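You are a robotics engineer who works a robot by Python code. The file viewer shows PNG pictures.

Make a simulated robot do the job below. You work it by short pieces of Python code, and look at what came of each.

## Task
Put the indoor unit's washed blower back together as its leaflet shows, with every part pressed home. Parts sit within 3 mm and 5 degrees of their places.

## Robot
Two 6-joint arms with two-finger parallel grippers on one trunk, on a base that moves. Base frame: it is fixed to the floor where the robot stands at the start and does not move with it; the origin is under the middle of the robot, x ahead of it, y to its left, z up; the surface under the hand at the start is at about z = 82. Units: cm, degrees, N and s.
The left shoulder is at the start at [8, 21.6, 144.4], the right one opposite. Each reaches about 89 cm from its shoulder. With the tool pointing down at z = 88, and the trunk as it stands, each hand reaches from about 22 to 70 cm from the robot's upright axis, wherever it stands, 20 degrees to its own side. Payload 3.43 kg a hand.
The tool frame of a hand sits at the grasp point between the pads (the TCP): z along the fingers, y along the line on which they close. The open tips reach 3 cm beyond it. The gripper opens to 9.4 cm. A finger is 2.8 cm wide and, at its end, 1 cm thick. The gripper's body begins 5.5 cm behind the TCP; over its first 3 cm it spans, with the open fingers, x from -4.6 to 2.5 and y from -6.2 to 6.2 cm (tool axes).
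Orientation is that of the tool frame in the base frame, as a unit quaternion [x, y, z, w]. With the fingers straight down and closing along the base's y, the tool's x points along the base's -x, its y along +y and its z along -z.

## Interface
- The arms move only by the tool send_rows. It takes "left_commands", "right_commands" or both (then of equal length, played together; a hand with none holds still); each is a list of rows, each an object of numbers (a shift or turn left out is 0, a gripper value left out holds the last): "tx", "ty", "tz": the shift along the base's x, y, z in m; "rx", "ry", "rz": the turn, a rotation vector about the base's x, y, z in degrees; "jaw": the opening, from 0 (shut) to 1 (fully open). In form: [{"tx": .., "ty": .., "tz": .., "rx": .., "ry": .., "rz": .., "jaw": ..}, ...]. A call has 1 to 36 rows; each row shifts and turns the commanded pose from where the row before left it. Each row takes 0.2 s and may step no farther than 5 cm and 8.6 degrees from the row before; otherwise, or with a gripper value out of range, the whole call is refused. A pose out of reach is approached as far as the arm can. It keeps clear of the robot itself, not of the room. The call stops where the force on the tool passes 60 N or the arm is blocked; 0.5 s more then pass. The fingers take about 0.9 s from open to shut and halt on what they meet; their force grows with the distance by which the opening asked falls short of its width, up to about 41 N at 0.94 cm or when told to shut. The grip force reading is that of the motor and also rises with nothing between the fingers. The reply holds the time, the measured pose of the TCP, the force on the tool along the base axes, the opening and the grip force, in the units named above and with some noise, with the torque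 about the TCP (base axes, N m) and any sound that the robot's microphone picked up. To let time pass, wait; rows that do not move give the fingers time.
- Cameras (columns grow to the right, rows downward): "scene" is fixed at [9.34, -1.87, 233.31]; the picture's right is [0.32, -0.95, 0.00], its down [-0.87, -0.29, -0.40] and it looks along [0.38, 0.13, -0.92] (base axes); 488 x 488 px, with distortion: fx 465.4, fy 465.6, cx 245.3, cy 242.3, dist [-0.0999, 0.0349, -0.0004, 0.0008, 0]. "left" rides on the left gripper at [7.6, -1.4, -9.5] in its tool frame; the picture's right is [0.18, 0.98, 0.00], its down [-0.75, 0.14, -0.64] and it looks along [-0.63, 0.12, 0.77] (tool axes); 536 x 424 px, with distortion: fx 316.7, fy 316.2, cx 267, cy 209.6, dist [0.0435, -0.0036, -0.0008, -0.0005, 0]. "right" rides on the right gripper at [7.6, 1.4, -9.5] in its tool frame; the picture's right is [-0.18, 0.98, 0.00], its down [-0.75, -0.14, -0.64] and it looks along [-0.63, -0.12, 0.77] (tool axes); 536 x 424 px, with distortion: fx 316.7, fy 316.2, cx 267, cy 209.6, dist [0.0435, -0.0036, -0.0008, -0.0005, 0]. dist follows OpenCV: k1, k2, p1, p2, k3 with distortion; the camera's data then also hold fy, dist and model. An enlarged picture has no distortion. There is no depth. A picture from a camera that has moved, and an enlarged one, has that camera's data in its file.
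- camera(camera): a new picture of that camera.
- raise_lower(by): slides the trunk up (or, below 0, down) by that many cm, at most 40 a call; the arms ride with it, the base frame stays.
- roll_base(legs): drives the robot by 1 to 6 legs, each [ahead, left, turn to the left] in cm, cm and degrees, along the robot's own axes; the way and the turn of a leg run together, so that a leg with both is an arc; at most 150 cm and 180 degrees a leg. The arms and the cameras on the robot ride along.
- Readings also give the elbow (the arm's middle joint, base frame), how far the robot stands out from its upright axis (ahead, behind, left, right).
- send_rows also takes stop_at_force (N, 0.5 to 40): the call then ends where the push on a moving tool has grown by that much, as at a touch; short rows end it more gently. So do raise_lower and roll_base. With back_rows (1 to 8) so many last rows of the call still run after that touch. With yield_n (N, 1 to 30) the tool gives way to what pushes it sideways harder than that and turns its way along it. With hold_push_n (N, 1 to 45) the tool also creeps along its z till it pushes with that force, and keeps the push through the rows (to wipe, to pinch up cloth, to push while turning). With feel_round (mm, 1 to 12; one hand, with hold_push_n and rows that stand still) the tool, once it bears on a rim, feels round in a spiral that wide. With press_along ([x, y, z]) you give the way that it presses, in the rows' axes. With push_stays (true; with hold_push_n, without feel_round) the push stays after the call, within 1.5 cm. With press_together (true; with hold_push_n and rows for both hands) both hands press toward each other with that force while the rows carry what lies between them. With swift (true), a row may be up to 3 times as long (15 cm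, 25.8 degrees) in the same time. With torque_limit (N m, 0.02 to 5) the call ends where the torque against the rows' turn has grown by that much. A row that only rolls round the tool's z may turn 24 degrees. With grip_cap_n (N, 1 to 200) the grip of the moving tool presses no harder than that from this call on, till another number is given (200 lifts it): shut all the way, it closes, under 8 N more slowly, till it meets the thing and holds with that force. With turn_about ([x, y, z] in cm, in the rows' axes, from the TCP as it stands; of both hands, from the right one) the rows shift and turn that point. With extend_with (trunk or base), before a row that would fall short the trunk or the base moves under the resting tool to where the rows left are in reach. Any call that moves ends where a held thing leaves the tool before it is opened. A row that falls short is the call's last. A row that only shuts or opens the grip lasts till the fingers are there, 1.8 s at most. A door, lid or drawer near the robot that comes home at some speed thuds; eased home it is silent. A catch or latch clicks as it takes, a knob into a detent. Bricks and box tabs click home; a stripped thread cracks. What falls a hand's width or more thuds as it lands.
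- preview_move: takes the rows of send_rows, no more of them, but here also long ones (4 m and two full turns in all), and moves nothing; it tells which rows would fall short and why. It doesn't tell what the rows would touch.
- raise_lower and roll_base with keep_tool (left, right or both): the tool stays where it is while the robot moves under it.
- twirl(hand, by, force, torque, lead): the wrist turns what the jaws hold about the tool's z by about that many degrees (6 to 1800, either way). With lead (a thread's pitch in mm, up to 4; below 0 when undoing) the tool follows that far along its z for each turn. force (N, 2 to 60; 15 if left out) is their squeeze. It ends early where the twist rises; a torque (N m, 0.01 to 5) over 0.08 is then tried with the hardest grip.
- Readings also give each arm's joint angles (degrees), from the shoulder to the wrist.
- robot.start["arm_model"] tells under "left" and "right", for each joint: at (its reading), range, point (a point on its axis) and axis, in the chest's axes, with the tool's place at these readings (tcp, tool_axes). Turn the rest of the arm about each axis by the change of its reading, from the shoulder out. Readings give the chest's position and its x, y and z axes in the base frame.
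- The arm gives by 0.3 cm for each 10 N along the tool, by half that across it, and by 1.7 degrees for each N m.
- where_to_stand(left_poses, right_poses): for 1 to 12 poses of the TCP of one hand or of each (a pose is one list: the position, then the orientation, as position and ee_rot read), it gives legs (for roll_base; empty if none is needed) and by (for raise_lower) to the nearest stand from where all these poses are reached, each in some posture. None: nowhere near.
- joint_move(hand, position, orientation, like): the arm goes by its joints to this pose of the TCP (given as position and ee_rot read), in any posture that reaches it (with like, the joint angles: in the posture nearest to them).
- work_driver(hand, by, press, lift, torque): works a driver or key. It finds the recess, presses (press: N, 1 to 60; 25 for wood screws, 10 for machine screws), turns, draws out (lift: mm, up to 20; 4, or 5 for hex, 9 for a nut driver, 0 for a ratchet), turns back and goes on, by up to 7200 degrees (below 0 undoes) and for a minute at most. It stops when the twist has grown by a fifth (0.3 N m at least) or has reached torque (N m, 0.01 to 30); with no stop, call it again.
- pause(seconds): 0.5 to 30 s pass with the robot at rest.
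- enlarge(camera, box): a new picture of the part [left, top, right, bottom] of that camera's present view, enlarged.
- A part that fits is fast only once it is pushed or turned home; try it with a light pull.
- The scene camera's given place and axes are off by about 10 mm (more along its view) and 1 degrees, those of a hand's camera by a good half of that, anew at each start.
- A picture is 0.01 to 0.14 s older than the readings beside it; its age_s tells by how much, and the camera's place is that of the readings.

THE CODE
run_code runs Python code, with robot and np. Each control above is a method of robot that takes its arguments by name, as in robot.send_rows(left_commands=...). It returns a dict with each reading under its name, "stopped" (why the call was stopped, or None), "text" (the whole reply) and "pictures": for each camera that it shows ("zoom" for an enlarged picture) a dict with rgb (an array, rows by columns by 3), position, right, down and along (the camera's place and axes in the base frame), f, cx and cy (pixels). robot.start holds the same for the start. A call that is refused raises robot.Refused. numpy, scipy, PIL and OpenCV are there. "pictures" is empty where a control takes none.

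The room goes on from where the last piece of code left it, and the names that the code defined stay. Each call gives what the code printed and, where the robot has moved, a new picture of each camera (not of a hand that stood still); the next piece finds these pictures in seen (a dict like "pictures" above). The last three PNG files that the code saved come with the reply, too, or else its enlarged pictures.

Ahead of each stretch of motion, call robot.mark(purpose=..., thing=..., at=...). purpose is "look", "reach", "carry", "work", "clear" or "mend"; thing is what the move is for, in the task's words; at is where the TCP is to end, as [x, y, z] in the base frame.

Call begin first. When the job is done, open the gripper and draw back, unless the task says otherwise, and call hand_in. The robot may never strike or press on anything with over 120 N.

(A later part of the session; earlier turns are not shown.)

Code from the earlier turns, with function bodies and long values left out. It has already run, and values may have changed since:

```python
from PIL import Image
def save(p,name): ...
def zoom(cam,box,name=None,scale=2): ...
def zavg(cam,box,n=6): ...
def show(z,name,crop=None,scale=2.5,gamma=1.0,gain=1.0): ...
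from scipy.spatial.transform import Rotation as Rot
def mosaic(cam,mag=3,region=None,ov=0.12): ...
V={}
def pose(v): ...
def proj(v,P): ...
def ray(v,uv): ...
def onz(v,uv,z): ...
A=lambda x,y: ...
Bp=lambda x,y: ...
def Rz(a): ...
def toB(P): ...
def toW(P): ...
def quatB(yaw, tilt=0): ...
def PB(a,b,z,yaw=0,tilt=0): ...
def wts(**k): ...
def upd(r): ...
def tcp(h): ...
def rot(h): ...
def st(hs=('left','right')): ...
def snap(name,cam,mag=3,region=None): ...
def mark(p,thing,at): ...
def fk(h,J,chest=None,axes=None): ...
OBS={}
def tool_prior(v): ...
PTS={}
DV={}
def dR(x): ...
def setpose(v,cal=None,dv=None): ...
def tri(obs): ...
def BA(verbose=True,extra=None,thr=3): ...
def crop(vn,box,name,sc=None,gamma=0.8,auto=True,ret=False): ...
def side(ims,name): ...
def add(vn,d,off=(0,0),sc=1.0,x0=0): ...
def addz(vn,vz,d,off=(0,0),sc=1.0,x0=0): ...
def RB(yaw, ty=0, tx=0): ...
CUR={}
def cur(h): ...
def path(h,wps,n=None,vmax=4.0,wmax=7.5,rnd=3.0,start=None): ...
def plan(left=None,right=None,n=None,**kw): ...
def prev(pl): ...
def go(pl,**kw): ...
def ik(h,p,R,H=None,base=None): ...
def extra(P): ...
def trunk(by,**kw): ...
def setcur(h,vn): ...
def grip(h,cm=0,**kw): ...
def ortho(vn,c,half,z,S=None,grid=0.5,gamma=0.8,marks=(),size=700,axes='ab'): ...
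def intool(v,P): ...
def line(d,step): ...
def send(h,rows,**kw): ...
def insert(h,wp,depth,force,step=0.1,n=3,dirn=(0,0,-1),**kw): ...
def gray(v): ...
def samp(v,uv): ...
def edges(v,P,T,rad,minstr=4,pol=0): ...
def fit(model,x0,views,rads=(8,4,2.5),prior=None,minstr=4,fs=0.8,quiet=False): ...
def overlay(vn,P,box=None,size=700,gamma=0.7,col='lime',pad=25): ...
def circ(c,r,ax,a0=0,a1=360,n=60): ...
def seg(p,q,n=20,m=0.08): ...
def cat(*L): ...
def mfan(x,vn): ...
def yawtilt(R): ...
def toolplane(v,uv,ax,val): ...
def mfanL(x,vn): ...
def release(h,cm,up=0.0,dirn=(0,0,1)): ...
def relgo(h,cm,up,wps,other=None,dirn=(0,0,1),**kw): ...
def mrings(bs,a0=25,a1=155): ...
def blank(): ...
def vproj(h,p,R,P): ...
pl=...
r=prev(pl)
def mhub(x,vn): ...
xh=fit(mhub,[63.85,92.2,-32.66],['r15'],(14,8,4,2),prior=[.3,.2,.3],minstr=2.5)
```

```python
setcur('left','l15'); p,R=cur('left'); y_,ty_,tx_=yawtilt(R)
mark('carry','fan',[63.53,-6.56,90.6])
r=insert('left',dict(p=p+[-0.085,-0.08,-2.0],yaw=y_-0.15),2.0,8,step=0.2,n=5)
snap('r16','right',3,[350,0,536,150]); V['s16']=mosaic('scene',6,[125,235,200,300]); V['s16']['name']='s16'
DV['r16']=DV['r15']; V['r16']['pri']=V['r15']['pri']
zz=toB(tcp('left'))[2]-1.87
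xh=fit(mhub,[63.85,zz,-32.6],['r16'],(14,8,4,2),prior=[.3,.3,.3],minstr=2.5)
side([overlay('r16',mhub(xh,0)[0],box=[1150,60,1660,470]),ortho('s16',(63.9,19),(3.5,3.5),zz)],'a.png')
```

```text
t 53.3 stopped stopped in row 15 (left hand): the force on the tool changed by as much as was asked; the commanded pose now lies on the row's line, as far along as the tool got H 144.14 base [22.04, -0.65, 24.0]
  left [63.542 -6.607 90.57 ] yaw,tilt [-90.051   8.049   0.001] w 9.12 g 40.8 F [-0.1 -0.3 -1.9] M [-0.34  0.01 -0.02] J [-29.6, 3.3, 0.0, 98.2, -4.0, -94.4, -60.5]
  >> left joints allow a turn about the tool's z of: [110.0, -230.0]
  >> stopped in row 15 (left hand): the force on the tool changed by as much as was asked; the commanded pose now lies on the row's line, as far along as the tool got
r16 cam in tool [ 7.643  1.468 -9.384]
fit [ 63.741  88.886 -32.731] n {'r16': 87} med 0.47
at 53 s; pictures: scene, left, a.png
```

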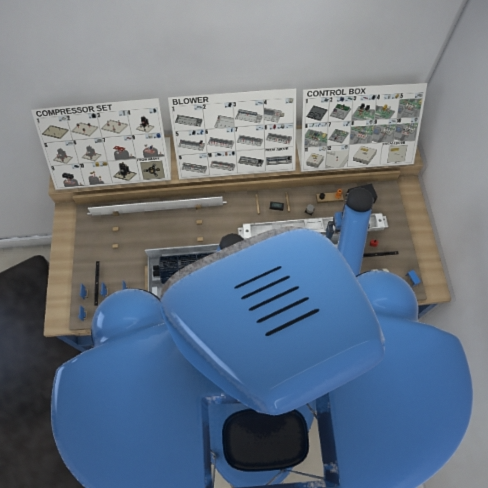

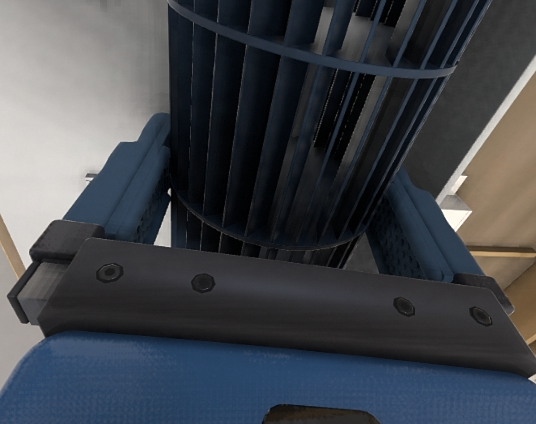

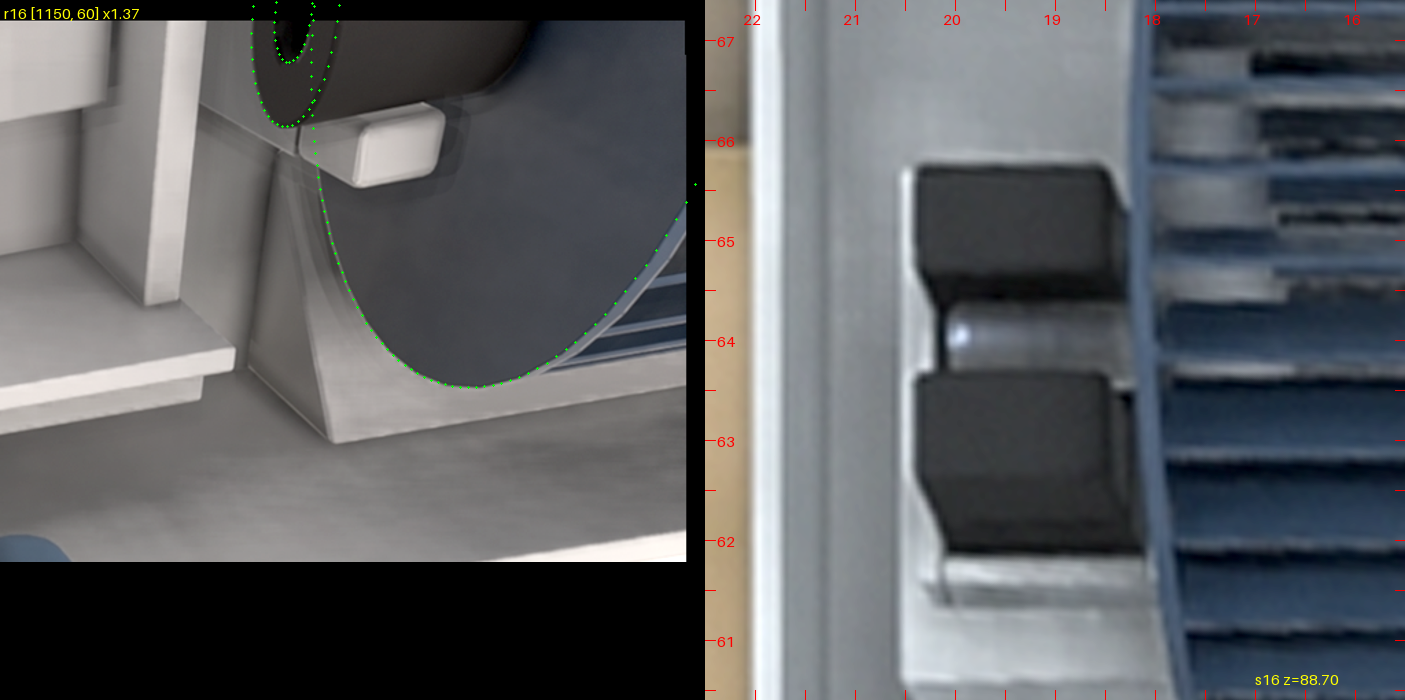

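```python
mark('work','fan',[63.54,-6.55,90.5])
r=send('left',line([0,0.05,-0.8],0.2)+[{},{}])
def mmot(x,vn):
    a,z,b0,b1,R,ch,bs,rs=x
    L=[circ([a,b0,z],R-ch,'b',n=60),circ([a,b0-ch,z],R,'b',0,180,n=40),circ([a,b1+ch,z],R,'b',0,180,n=40),circ([a,bs,z],rs,'b',n=16)]
    return cat(*L)
side([ortho('s0',(54.6,-54),(6,6),86.85,grid=1),crop('s0',[2290,1710,2500,1900],None,3.5,ret=True)],'a.png')
```

```text
t 54.8 stopped None H 144.2 base [22.03, -0.65, 24.0]
  left [63.501 -6.6   90.55 ] yaw,tilt [-90.214   8.621  -0.052] w 9.12 g 40.9 F [ 0.3  2.7 13.8] M [-0.18 -0.07 -0.05] J [-29.7, 3.2, 0.0, 98.1, -4.2, -93.9, -60.3]
  >> left joints allow a turn about the tool's z of: [110.0, -230.0]
at 55 s; pictures: scene, a.png
```

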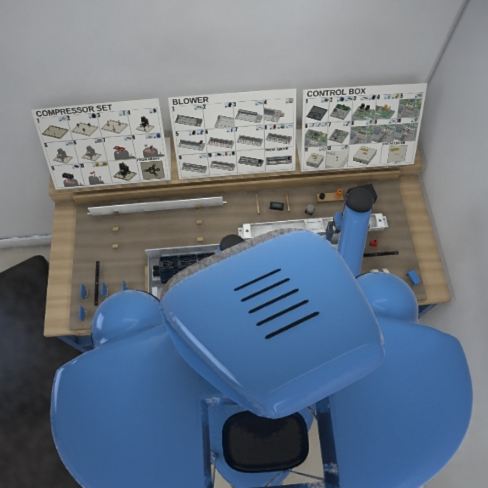

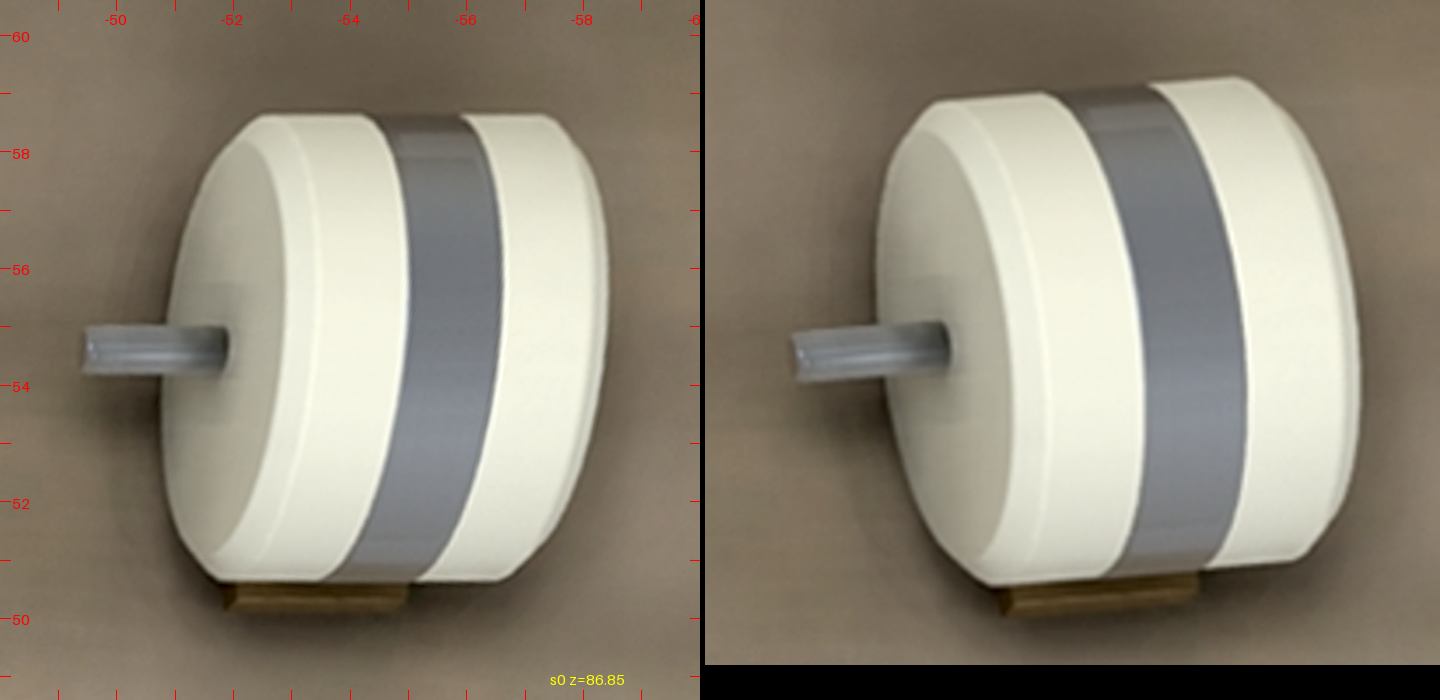

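```python
def jawfix(pl,h,j0,j1,i0=0):
    # one early jaw order instead of a ramp (small steps are ignored)
    for i,row in enumerate(pl[h][0]):
        row.pop('jaw',None)
        if i>=i0: row['jaw']=float(j1/9.4)
    return pl
pl=plan(right=[dict(p=[54.6,-54.7,95],yaw=0,ty=0,tx=0,jaw=7.6)]); jawfix(pl,'right',9.4,7.6,2)
n=len(pl['right'][0]); lr=line([0,0,0.35],0.12); 
r=prev(pl)
if 'short' not in r['text']:
    mark('reach','motor',[54.6,-54.7,95])
    pl['left']=(lr+[{}]*(n-len(lr)),np.array([0,0,0,-90,8,0,0])); go(pl)
    snap('r17','right'); Image.fromarray(V['r17']['rgb'][60:1060,60:1660]).save('a.png')
```

```text
preview 7 rows: every row is in reach
t 57.4 stopped None H 144.2 base [22.03, -0.65, 24.0]
  right [ 54.928 -54.871  95.   ] yaw,tilt [-0.235  0.112 -0.024] w 7.59 g 0.0 F [0.6 0.3 0. ] M [ 0.01  0.   -0.01] J [40.8, 2.2, 0.0, 107.6, 0.0, -109.7, -41.3]
  left [63.529 -6.612 90.56 ] yaw,tilt [-90.049   8.303   0.029] w 9.12 g 41.0 F [-0.3  1.8  7.2] M [-0.15 -0.01 -0.01] J [-29.6, 3.3, 0.0, 98.1, -4.1, -94.2, -60.4]
  >> left joints allow a turn about the tool's z of: [110.0, -230.0]
  >> right joints allow a turn about the tool's z of: [210.0, -130.0]
r17 cam in tool [ 7.678  1.503 -9.456]
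at 57 s; pictures: scene, right, a.png
```

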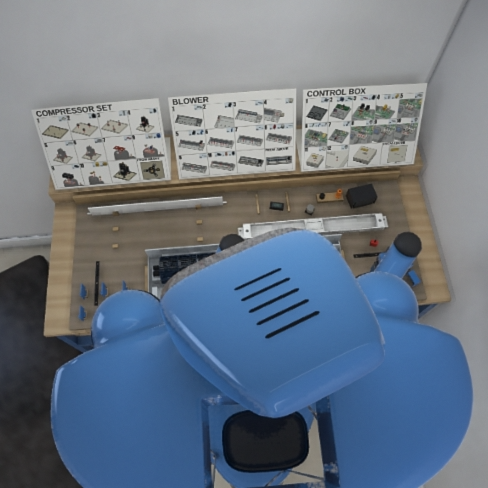

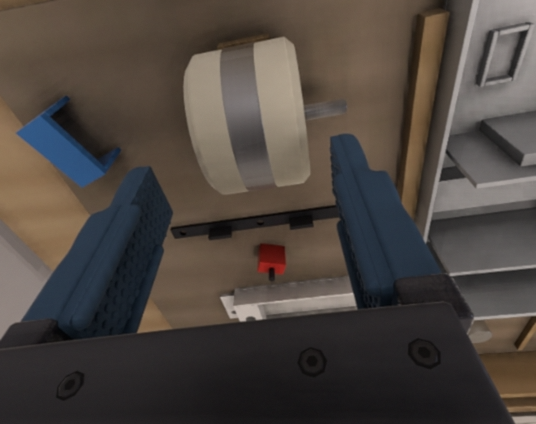

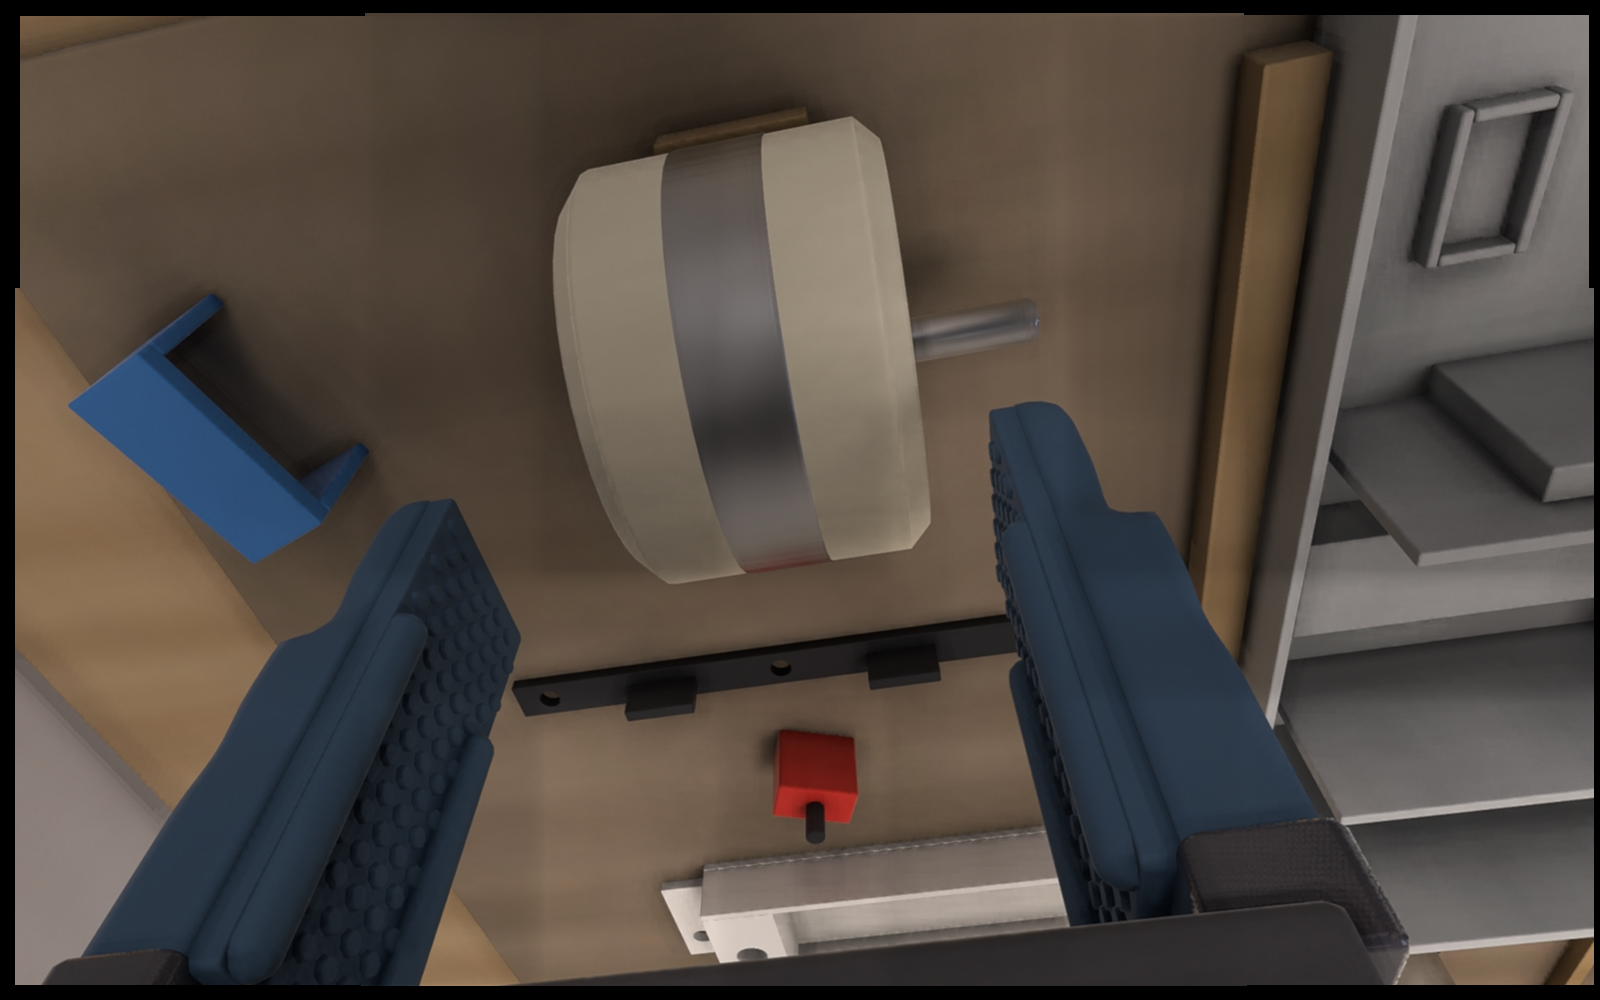

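```python
add('r17',dict(l2h2=(781,667),l2h3=(550,698),swTop=(815,836),mwFRf=(1415,555),mwFRb=(1420,566),ledFRf=(1549,469),ledFRb=(1545,502),ledFRlow=(1432,367),mwBRf=(1342,818),capA=(68,406),capB=(255,564),capC=(322,525),capD=(140,346)),(60,60))
add('s0',dict(l2h3=(1003,537),capA=(1156,711),capB=(1113,643),capC=(1080,654),capD=(1124,725)),(1500,1100))
add('r0',dict(capA=(110,793)))
OBS.pop(('s0','capFL'),None)
for k in [('r15','covFR'),('r15','covFL'),('s0','blkFL'),('r2','covFL')]: OBS.pop(k,None)
names=BA(False,extra); print(DV['r17'],toB(V['r17']['Tp']))
for k in ('capA','capB','capC','capD','l2h1','l2h2','l2h3'): print(k,toB(PTS[k]))
def silh(v,c,R,b0,b1,n=15):
    p=toB(pose(v)[1]); d=np.array([p[0]-c[0],p[2]-c[1]]); D=np.linalg.norm(d); t0=np.arctan2(d[1],d[0]); dt=np.arccos(R/D)
    return cat(*[seg([c[0]+R*np.cos(t),b0,c[1]+R*np.sin(t)],[c[0]+R*np.cos(t),b1,c[1]+R*np.sin(t)],n) for t in (t0-dt,t0+dt)])
def mmot(x,vn):
    a,z,b,hl,R,ch,hb,rs,sl,yaw=x; v=V[vn]
    p=toB(pose(v)[1]); t0=np.degrees(np.arctan2(p[2]-z,p[0]-a))
    L=[circ([a,b+hl,z],R-ch,'b',t0-60,t0+60,n=40),circ([a,b+hb,z],R,'b',t0-65,t0+65,n=40),circ([a,b-hb,z],R,'b',t0-65,t0+65,n=40),silh(v,(a,z),R,b+hl-ch,b-hl+ch,25),silh(v,(a,z),rs,b+hl+.3,b+hl+sl-.1,12)]
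    if vn[0]=='s': L+=[circ([a,b+hl,z],R-ch,'b',t0+90,t0+270,n=30)]
    L+=[circ([a,b-hl+ch,z],R,'b',t0-65,t0+65,n=40)]
    P,T=cat(*L); P=P.copy(); P[:,0]-=np.radians(yaw)*(P[:,1]-b)
    return P,T
xm=fit(mmot,[54.6,86.85,-54.6,2.8,3.8,0.45,0.8,0.4,2.3,0],['r17','s0'],(14,8,4,2),minstr=2.5)
side([overlay('r17',mmot(xm,'r17')[0]),overlay('s0',mmot(xm,'s0')[0])],'a.png')
```

```text
left [ 0.233 -0.458 -0.75   0.069 -0.247 -0.251] +- [0.05 0.03 0.11 0.11 0.14 0.07]
right [ 0.248  0.938  0.76  -0.254 -0.481 -0.477] +- [0.04 0.03 0.11 0.07 0.09 0.05]
scene [ 0.387 -0.619 -0.859  0.336 -0.14   0.76 ] +- [0.3  0.31 0.2  0.11 0.12 0.05]
finger [1.382 0.057 2.992] cost 79.33882847970949 294
  res r0 stepTop [-3.  -0.6]
  res s0 capB [-1.5 -1.9]
  res s0 capD [0.3 3.9]
  res s1 pedBR [ 1.7 -1.4]
[-0.047  0.015 -0.033  0.003  0.016  0.007] [ 54.877 -54.82   94.964]
capA [ 53.185 -68.309  86.332]
capB [ 57.455 -66.836  86.284]
capC [ 56.971 -65.07   85.917]
capD [ 52.472 -66.522  85.846]
l2h1 [ 65.346 -49.28   83.469]
l2h2 [ 65.303 -56.258  83.472]
l2h3 [ 65.268 -63.255  83.472]
fit [ 54.58   86.924 -54.498   2.678   3.797   0.132   0.797   0.392   2.458  -0.008] n {'r17': 193, 's0': 176} med 0.27
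at 57 s; pictures: a.png
```

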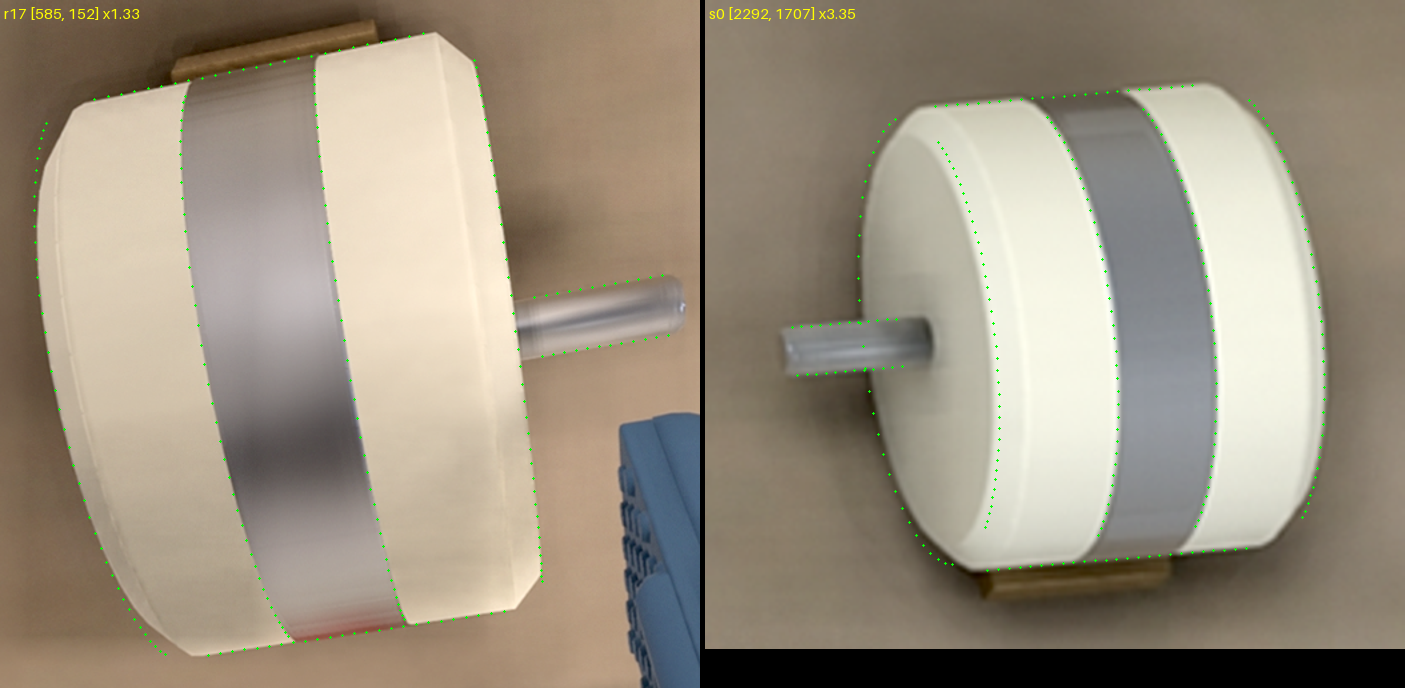

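```python
setcur('right','r17')
mark('reach','motor',[54.58,-54.53,91.47])
pl=plan(right=[dict(p=[54.58,-54.53,91.47],yaw=0,ty=0,tx=0)]); go(pl)
grip('right',0)
snap('r18','right'); v=V['r18']; setpose(v)
pr=[.3,.2,.3,.001,.001,.001,.001,.001,.001,.5]
def mmot2(x,vn):
    a,z,b,yaw=x; v=V[vn]; R=3.8
    p=toB(pose(v)[1]); t0=np.degrees(np.arctan2(p[2]-z,p[0]-a))
    P,T=cat(circ([a,b+.8,z],R,'b',t0-65,t0+65,n=40),circ([a,b-.8,z],R,'b',t0-65,t0+65,n=40),silh(v,(a,z),R,b+2.2,b-2.2,30),silh(v,(a,z),.395,b+3,b+5,12)); P=P.copy(); P[:,0]-=np.radians(yaw)*(P[:,1]-b)
    return P,T
x=fit(mmot2,[54.58,86.92,-54.5,0],['r18'],(14,8,4,2),minstr=2.5); MOT=intool(v,toW([x[0],x[2],x[1]])); print(MOT,yawtilt(Rot.from_matrix(v['TR'])))
overlay('r18',mmot2(x,'r18')[0],pad=120,size=900).save('a.png')
```

```text
t 58.3 stopped None H 144.2 base [22.04, -0.65, 24.0]
  right [ 54.527 -54.569  91.34 ] yaw,tilt [-0.235  0.112 -0.024] w 7.59 g 0.1 F [-0.1 -0.4 -0.3] M [ 0.01  0.   -0.03] J [40.8, 0.5, 0.0, 103.1, 0.0, -103.5, -41.3]
  >> right joints allow a turn about the tool's z of: [210.0, -130.0]
t 59.6 stopped None H 144.29 base [22.04, -0.65, 24.0]
  right [ 54.536 -54.573  91.39 ] yaw,tilt [-0.235  0.112 -0.024] w 5.37 g 40.8 F [-0.2 -0.2 -0. ] M [ 0.01 -0.06  0.02] J [40.7, 0.5, 0.0, 103.1, -0.1, -103.6, -41.2]
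  >> right joints allow a turn about the tool's z of: [210.0, -130.0]
r18 cam in tool [ 7.599  1.655 -9.366]
fit [ 54.588  86.82  -54.54   -0.138] n {'r18': 132} med 0.3
[-0.048 -0.003  4.547] (-0.11093239194363953, 0.06569432929441822, -0.13135709025710185)
at 60 s; pictures: scene, right, a.png
```

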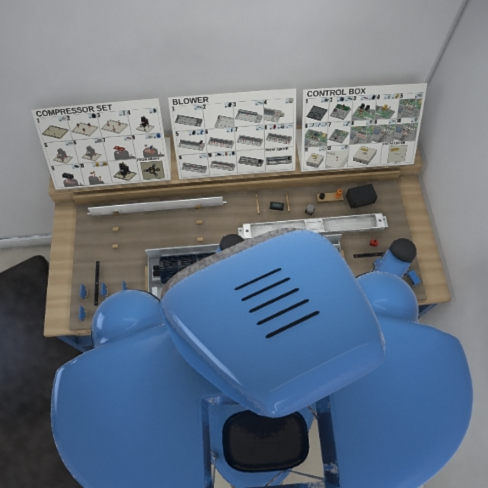

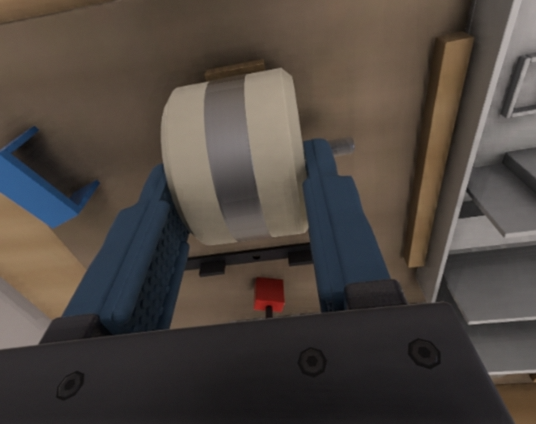

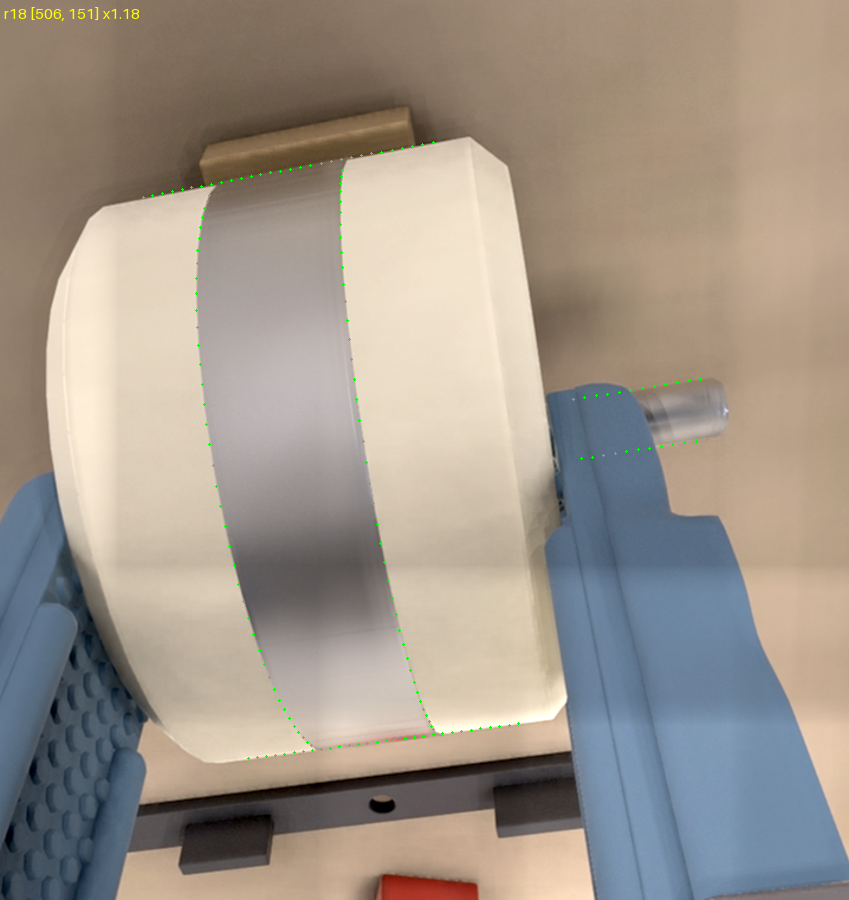

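```python
setcur('right','r18')
pl=plan(right=[dict(d=[0,0,4.5],r=2.5),dict(p=[63.75,-49,96.1],r=3.5),dict(p=[63.73,-38.4,95.8],r=1.2),dict(p=[63.73,-38.35,94.7],yaw=0,ty=0,tx=0)],vmax=3)
r=prev(pl)
if 'short' not in r['text']:
    mark('carry','motor',[63.73,-38.35,93.4]); go(pl)
    snap('r19','right'); Image.fromarray(V['r19']['rgb'][60:1060,60:1660]).save('a.png')
```

```text
preview 13 rows: every row is in reach
t 63.3 stopped None H 144.25 base [22.04, -0.65, 24.0]
  right [ 63.548 -38.257  94.83 ] yaw,tilt [-0.122 -0.136 -0.088] w 5.37 g 41.3 F [ 0.8 -0.9 -7.9] M [ 0.01 -0.04  0.02] J [11.0, 2.8, 0.0, 106.7, -0.1, -109.7, -11.5]
  >> right joints allow a turn about the tool's z of: [180.0, -160.0]
r19 cam in tool [ 7.578  1.522 -9.504]
at 63 s; pictures: scene, right, a.png
```

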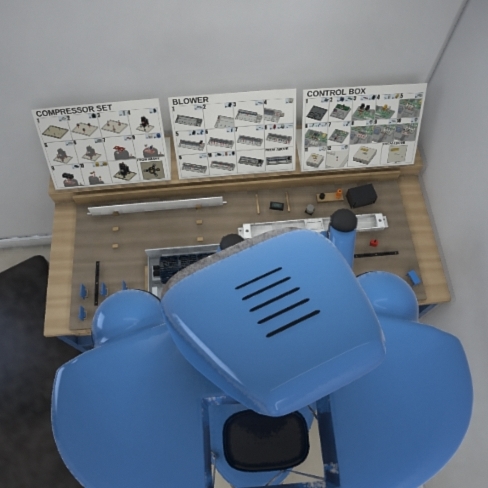

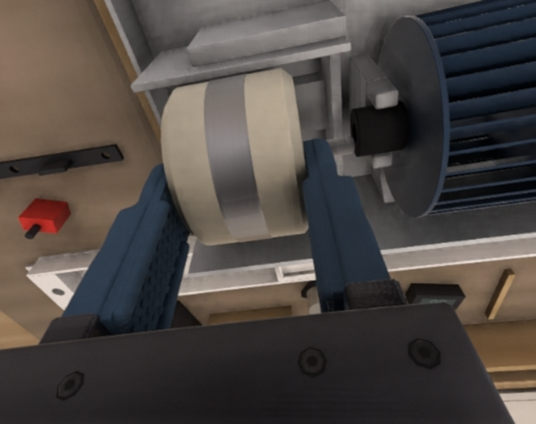

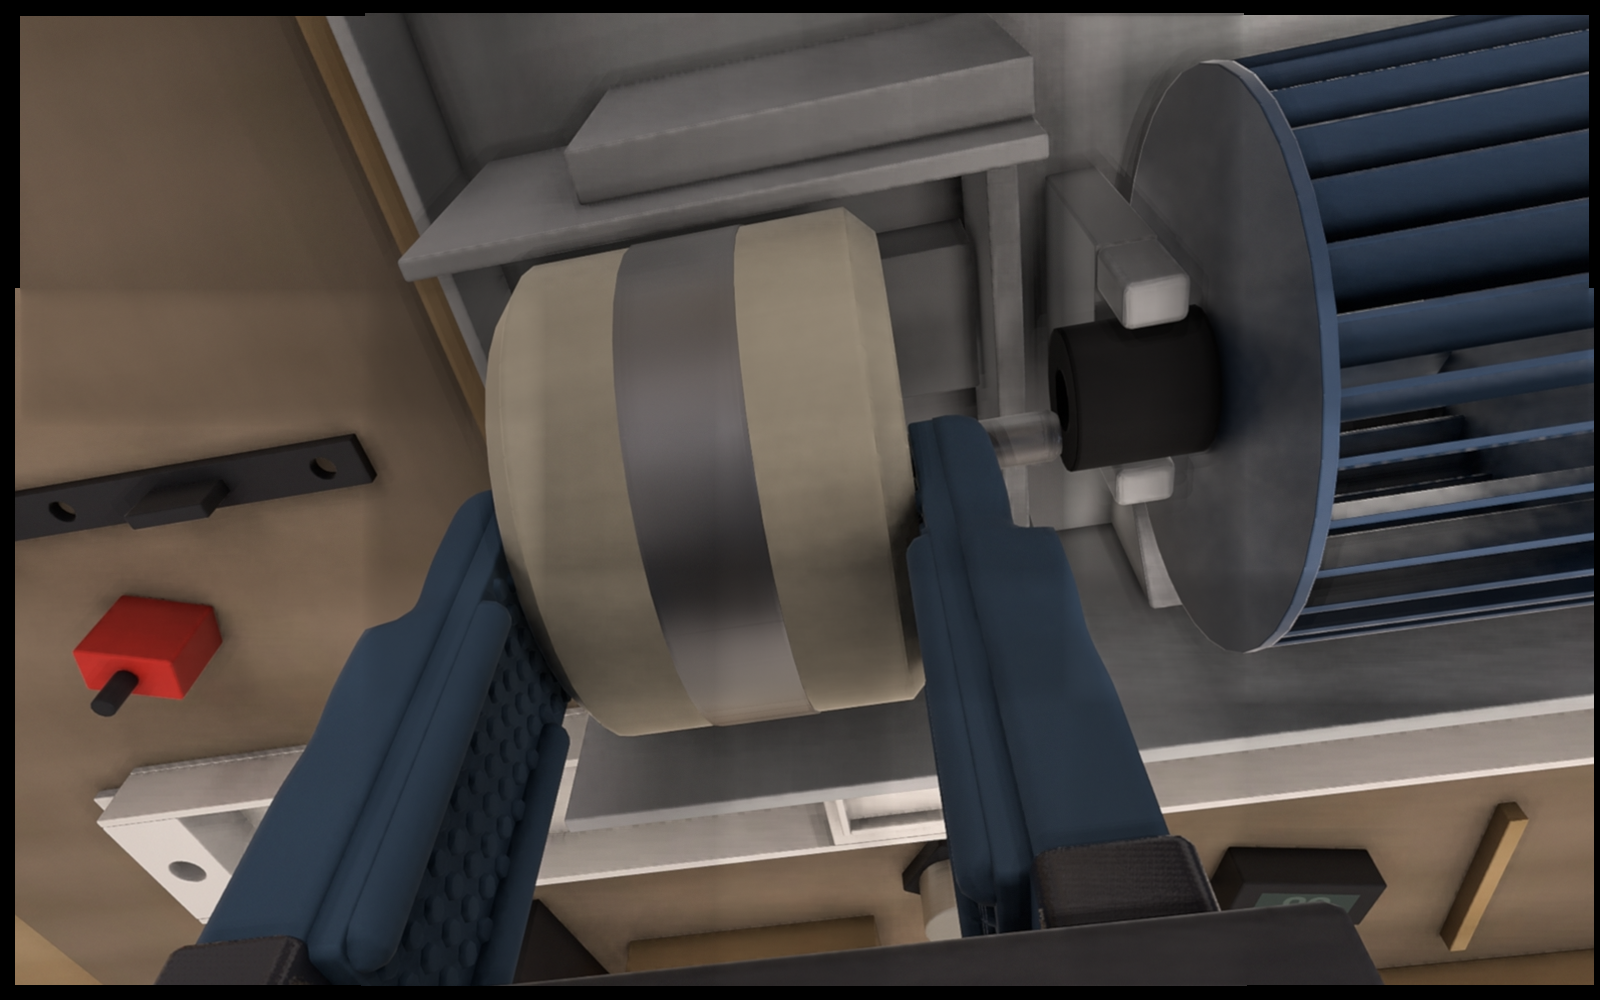

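```python
add('r19',dict(l2h1=(322,467),l2h2=(62,511),mwFRf=(398,263),mwFRb=(407,282),mwFLf=(1047,134),ledFRf=(566,152),ledFRb=(579,204),ledFRlow=(608,88),forkF=(1156,303),forkB=(1145,488),rampTR=(1153,608),wallTRb=(566,831),panRh=(187,871),swTop=(103,707),st2B=(1459,949)),(60,60))
names=BA(False,extra); v=V['r19']; print(DV['r19'],toB(v['Tp']),yawtilt(Rot.from_matrix(v['TR'])))
c=toB(v['Tp']+v['TR']@MOT)
x=fit(mmot2,[c[0],c[2],c[1],0],['r19'],(14,8,4,2),minstr=2.5); MOT=intool(v,toW([x[0],x[2],x[1]])); print(MOT)
def mhub2(x,vn):
    a,z,b=x
    return cat(circ([a,b+2.2,z],4.6,'b',n=200),circ([a,b,z],1.19,'b',n=50),circ([a,b,z],0.505,'b',n=30),silh(V[vn],(a,z),1.2,b+.1,b+2.1,20),circ([a,b+2.4,z],4.6,'b',30,170,n=60))
xh=fit(mhub2,[63.8,88.85,-32.7],['r19'],(14,8,4,2),minstr=2.5)
side([overlay('r19',mhub2(xh,'r19')[0]),overlay('r19',mmot2(x,'r19')[0])],'a.png')
for k in ('forkB','forkF','stopBR','mwFRb','mwFLf','mwBRf','mwBLf','barBR','barFR'): print(k,toB(PTS[k]))
```

```text
left [ 0.235 -0.459 -0.752  0.067 -0.256 -0.251] +- [0.05 0.03 0.11 0.11 0.14 0.07]
right [ 0.242  0.933  0.761 -0.273 -0.468 -0.477] +- [0.04 0.03 0.11 0.07 0.09 0.05]
scene [ 0.334 -0.714 -0.901  0.371 -0.164  0.767] +- [0.29 0.3  0.2  0.1  0.11 0.05]
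finger [1.381 0.056 2.99 ] cost 109.26170357199531 324
  res r19 st2B [-298.7   28.6]
  res s0 capB [-1.5 -1.8]
  res s0 capD [0.3 4. ]
  res s1 pedBR [ 1.7 -1.5]
[-0.003 -0.013 -0.021 -0.011  0.011 -0.009] [ 63.548 -38.244  94.817] (-0.013741456196641931, -0.06232420941110975, -0.0710841665706424)
fit [ 63.58   90.285 -38.256   0.186] n {'r19': 144} med 0.27
[-0.037 -0.006  4.531]
fit [ 63.828  88.81  -32.776] n {'r19': 309} med 0.4
forkB [ 65.419 -31.497  89.404]
forkF [ 62.143 -31.493  89.357]
stopBR [ 67.562 -33.559  87.109]
mwFRb [ 59.882 -42.646  89.076]
mwFLf [ 59.582 -33.013  89.026]
mwBRf [ 67.678 -42.666  89.048]
mwBLf [ 67.679 -33.006  89.042]
barBR [ 65.227 -42.621  85.11 ]
barFR [ 62.305 -42.671  85.058]
at 63 s; pictures: a.png
```

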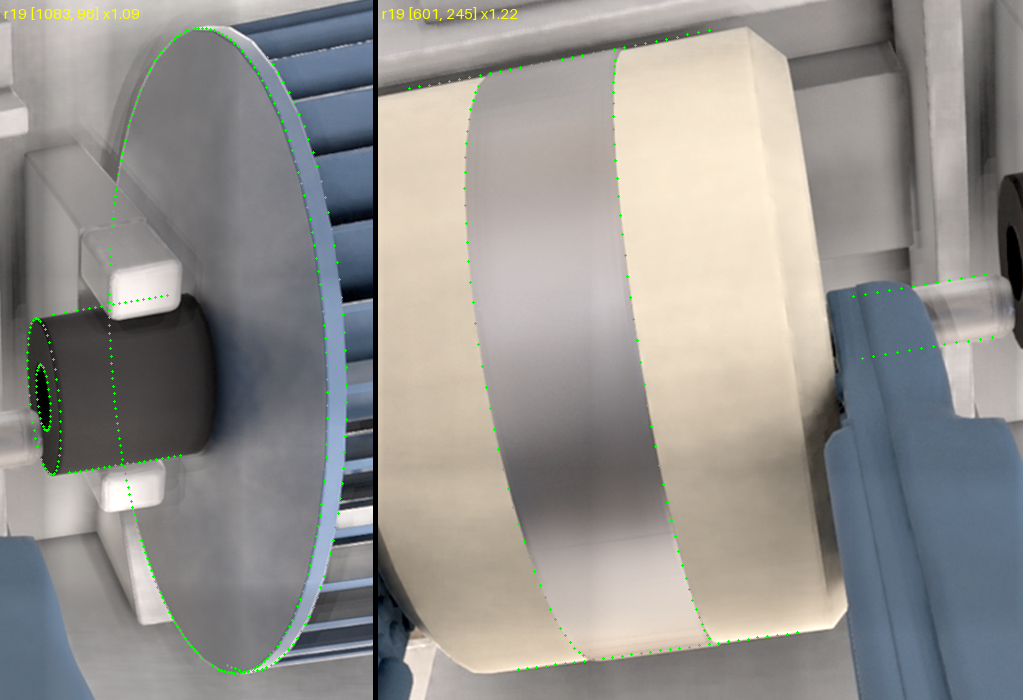

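```python
OBS.pop(('r19','st2B')); OBS.pop(('s0','capD')); 
setcur('right','r19'); p,R=cur('right')
r=insert('right',dict(p=p+[0.215,-0.05,-0.7],yaw=-0.1),1.0,4,step=0.12,n=3)
snap('r20','right'); v=V['r20']; setpose(v)
c=toB(v['Tp']+v['TR']@MOT)
x=fit(mmot2,[c[0],c[2],c[1],0],['r20'],(14,8,4,2),minstr=2.5); print(intool(v,toW([x[0],x[2],x[1]])))
xh=fit(mhub2,[63.8,88.85,-32.7],['r20'],(14,8,4,2),minstr=2.5)
crop('r20',[900,300,1400,650],'a.png',2.5,gamma=0.6)
```

```text
t 66.2 stopped stopped in row 12 (right hand): the force on the tool changed by as much as was asked; the commanded pose now lies on the row's line, as far along as the tool got H 144.18 base [22.04, -0.65, 24.0]
  right [ 63.669 -38.4    93.47 ] yaw,tilt [-0.122 -0.36  -0.039] w 5.37 g 41.1 F [-1.1 -0.9 -8.2] M [0.01 0.09 0.03] J [11.2, 2.8, 0.0, 104.2, -0.1, -107.3, -11.7]
  >> right joints allow a turn about the tool's z of: [180.0, -160.0]
  >> stopped in row 12 (right hand): the force on the tool changed by as much as was asked; the commanded pose now lies on the row's line, as far along as the tool got
r20 cam in tool [ 7.519  1.302 -9.314]
fit [ 63.798  88.837 -38.453   0.612] n {'r20': 136} med 0.55
[-0.128 -0.025  4.602]
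fit [ 63.745  88.822 -32.763] n {'r20': 302} med 0.4
a.png r20 off [900, 300] sc 2.5
at 66 s; pictures: scene, right, a.png
```

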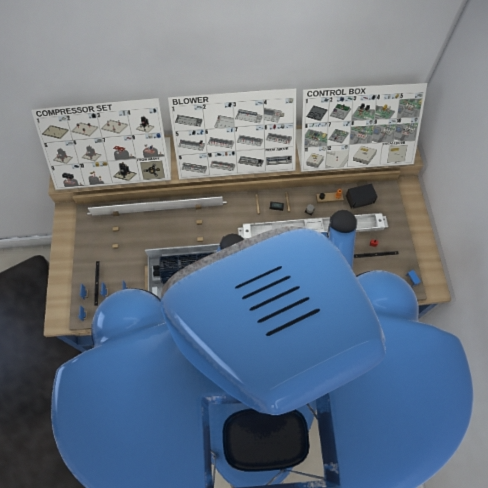

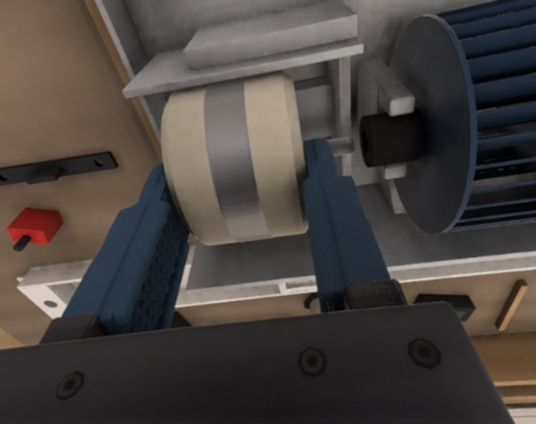

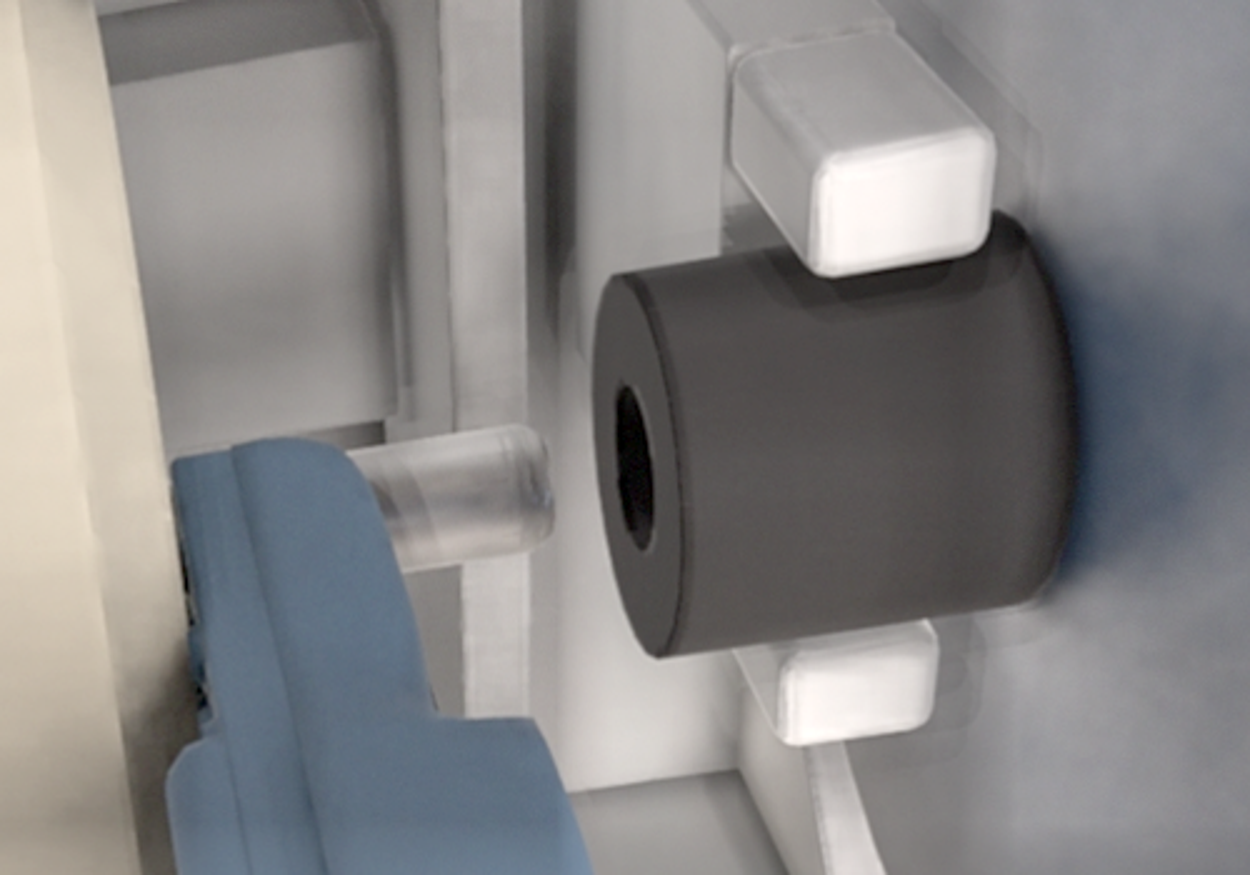

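```python
mark('work','motor',[63.7,-36.25,93.4])
r=send('right',line([0,0.2,-0.08],0.22)+line([0,2.4,0],0.16)+[{},{}],stop_at_force=12); st(('left',))
snap('r21','right'); v=V['r21']; setpose(v)
c=toB(v['Tp']+v['TR']@MOT); print(c)
xh=fit(mhub2,[63.8,88.85,-32.7],['r21'],(14,8,4,2),minstr=2.5)
Image.fromarray(V['r21']['rgb'][60:860,400:1500]).save('a.png')
```

```text
t 70.1 stopped stopped in row 17 (right hand): the force on the tool changed by as much as was asked; the commanded pose now lies on the row's line, as far along as the tool got H 144.19 base [22.03, -0.64, 24.0]
  right [ 63.874 -36.034  93.44 ] yaw,tilt [ 0.021 -0.562 -1.521] w 5.37 g 41.0 F [-3.2 -2.9 -7.7] M [-0.15  0.13 -0.02] J [6.9, 2.4, 0.0, 104.8, -1.7, -107.5, -7.8]
  >> right joints allow a turn about the tool's z of: [180.0, -160.0]
  >> stopped in row 17 (right hand): the force on the tool changed by as much as was asked; the commanded pose now lies on the row's line, as far along as the tool got
t 70.1 stopped stopped in row 17 (right hand): the force on the tool changed by as much as was asked; the commanded pose now lies on the row's line, as far along as the tool got H 144.19 base [22.03, -0.64, 24.0]
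  left [63.577 -6.722 90.64 ] yaw,tilt [-90.047   8.145   0.064] w 9.12 g 41.1 F [-1.3 -0.7 -2.4] M [-0.    0.01  0.  ] J [-29.7, 3.3, 0.0, 98.2, -4.1, -94.3, -60.3]
  >> right joints allow a turn about the tool's z of: [180.0, -160.0]
  >> stopped in row 17 (right hand): the force on the tool changed by as much as was asked; the commanded pose now lies on the row's line, as far along as the tool got
r21 cam in tool [ 7.66   1.342 -9.484]
[ 63.851 -36.171  88.911]
fit [ 63.878  88.812 -32.755] n {'r21': 213} med 0.42
at 70 s; pictures: scene, right, a.png
```

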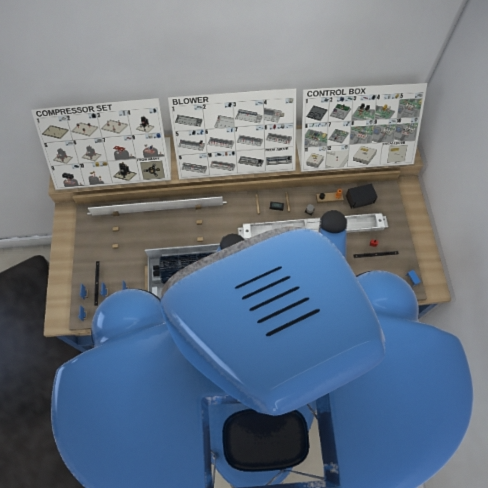

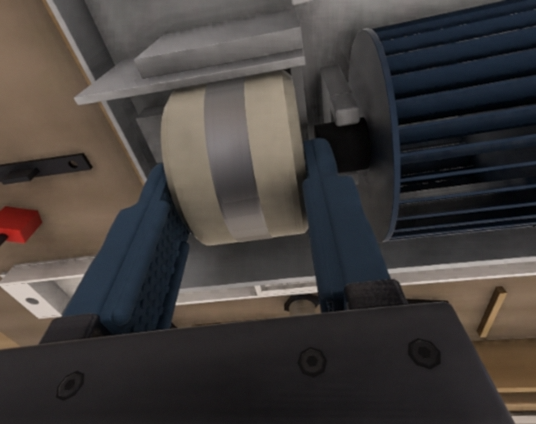

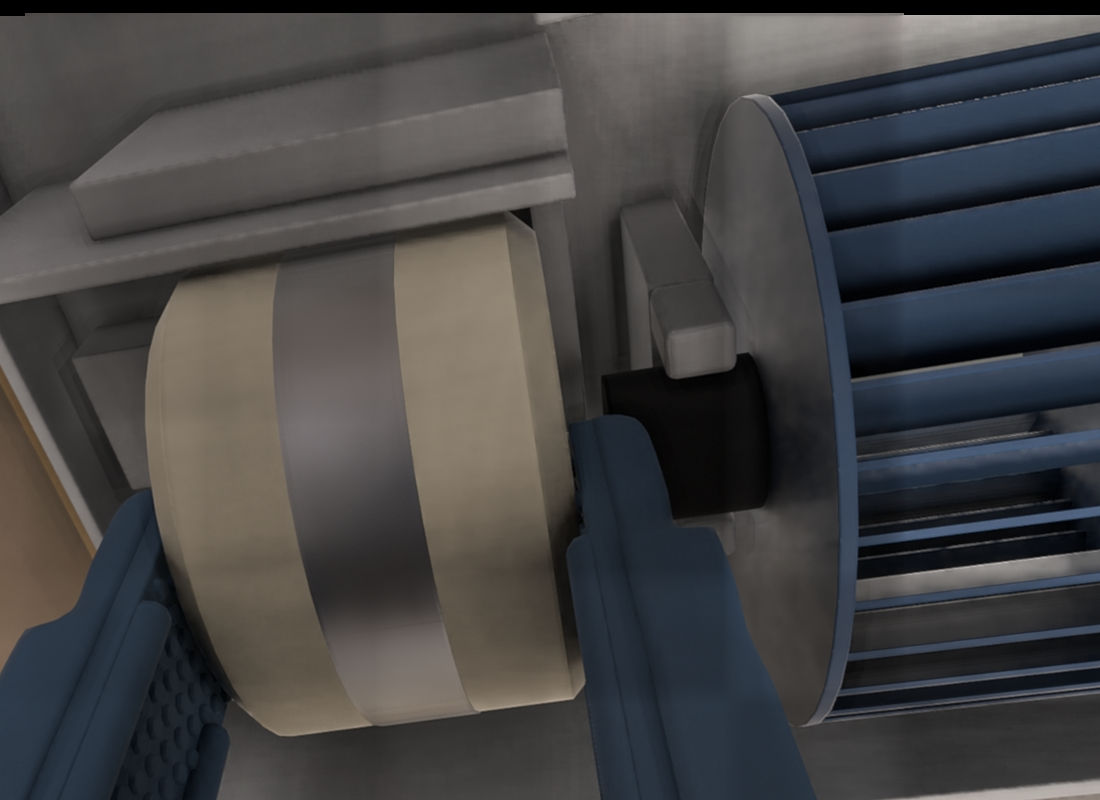

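```python
def nojaw(rows):
    for r_ in rows: r_.pop('jaw',None)
    return rows
def setjaw(pl,h,i,cm):
    pl[h][0][i]['jaw']=float(cm/9.4); pl[h][1][6]=cm
CUR['right']=(toB(tcp('right'))+[0,-0.05,-0.1],RB(0)); CUR['left']=(toB(tcp('left'))+[0,0.1,-0.05],RB(-90,8.1))
zt=np.array([np.sin(np.radians(8.1)),0,-np.cos(np.radians(8.1))])
pl=plan(left=[dict(d=-zt*7.6,r=1.5),dict(p=[63,15,100],yaw=-50,ty=16,r=8),dict(p=[68,38,106.5],yaw=0,ty=22,tx=0)],
        right=[dict(d=[0,0,4.4],r=1.5),dict(p=[76,-46,99.5],yaw=-35,r=8),dict(p=[87.4,-54.67,105.4],yaw=-80,ty=0,tx=0)])
setjaw(pl,'right',8,7.6); setjaw(pl,'left',14,3.0)
pre={'left':line([0,0.1,-0.15],1)+[{},dict(jaw=1.0)],'right':line([0,0,-0.22],1)+[{},dict(jaw=6.3/9.4)]}
pl={h:(pre[h]+pl[h][0],pl[h][1]) for h in pl}
r=prev(pl)
if 'short' not in r['text']:
    mark('reach','motor cover',[87.4,-54.67,105.4]); go(pl)
```

```text
preview 22 rows: every row is in reach
t 75.4 stopped None H 144.24 base [22.03, -0.65, 24.0]
  left [ 68.03   38.146 106.35 ] yaw,tilt [ 0.157 22.102  0.218] w 3.03 g 0.0 F [ 0.3 -1.1  0. ] M [-0.03  0.03  0.02] J [39.3, 15.1, 0.0, 109.8, 14.1, -106.7, -32.3]
  right [ 87.433 -54.649 105.38 ] yaw,tilt [-79.9    -1.035   0.211] w 7.57 g 0.0 F [-0.3  0.9  0.5] M [0.01 0.04 0.  ] J [21.1, 58.2, 0.0, 34.2, -0.1, -93.3, 58.2]
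  >> left joints allow a turn about the tool's z of: [140.0, -200.0]
  >> right joints allow a turn about the tool's z of: [110.0, -230.0]
at 75 s; pictures: scene, right, left
```

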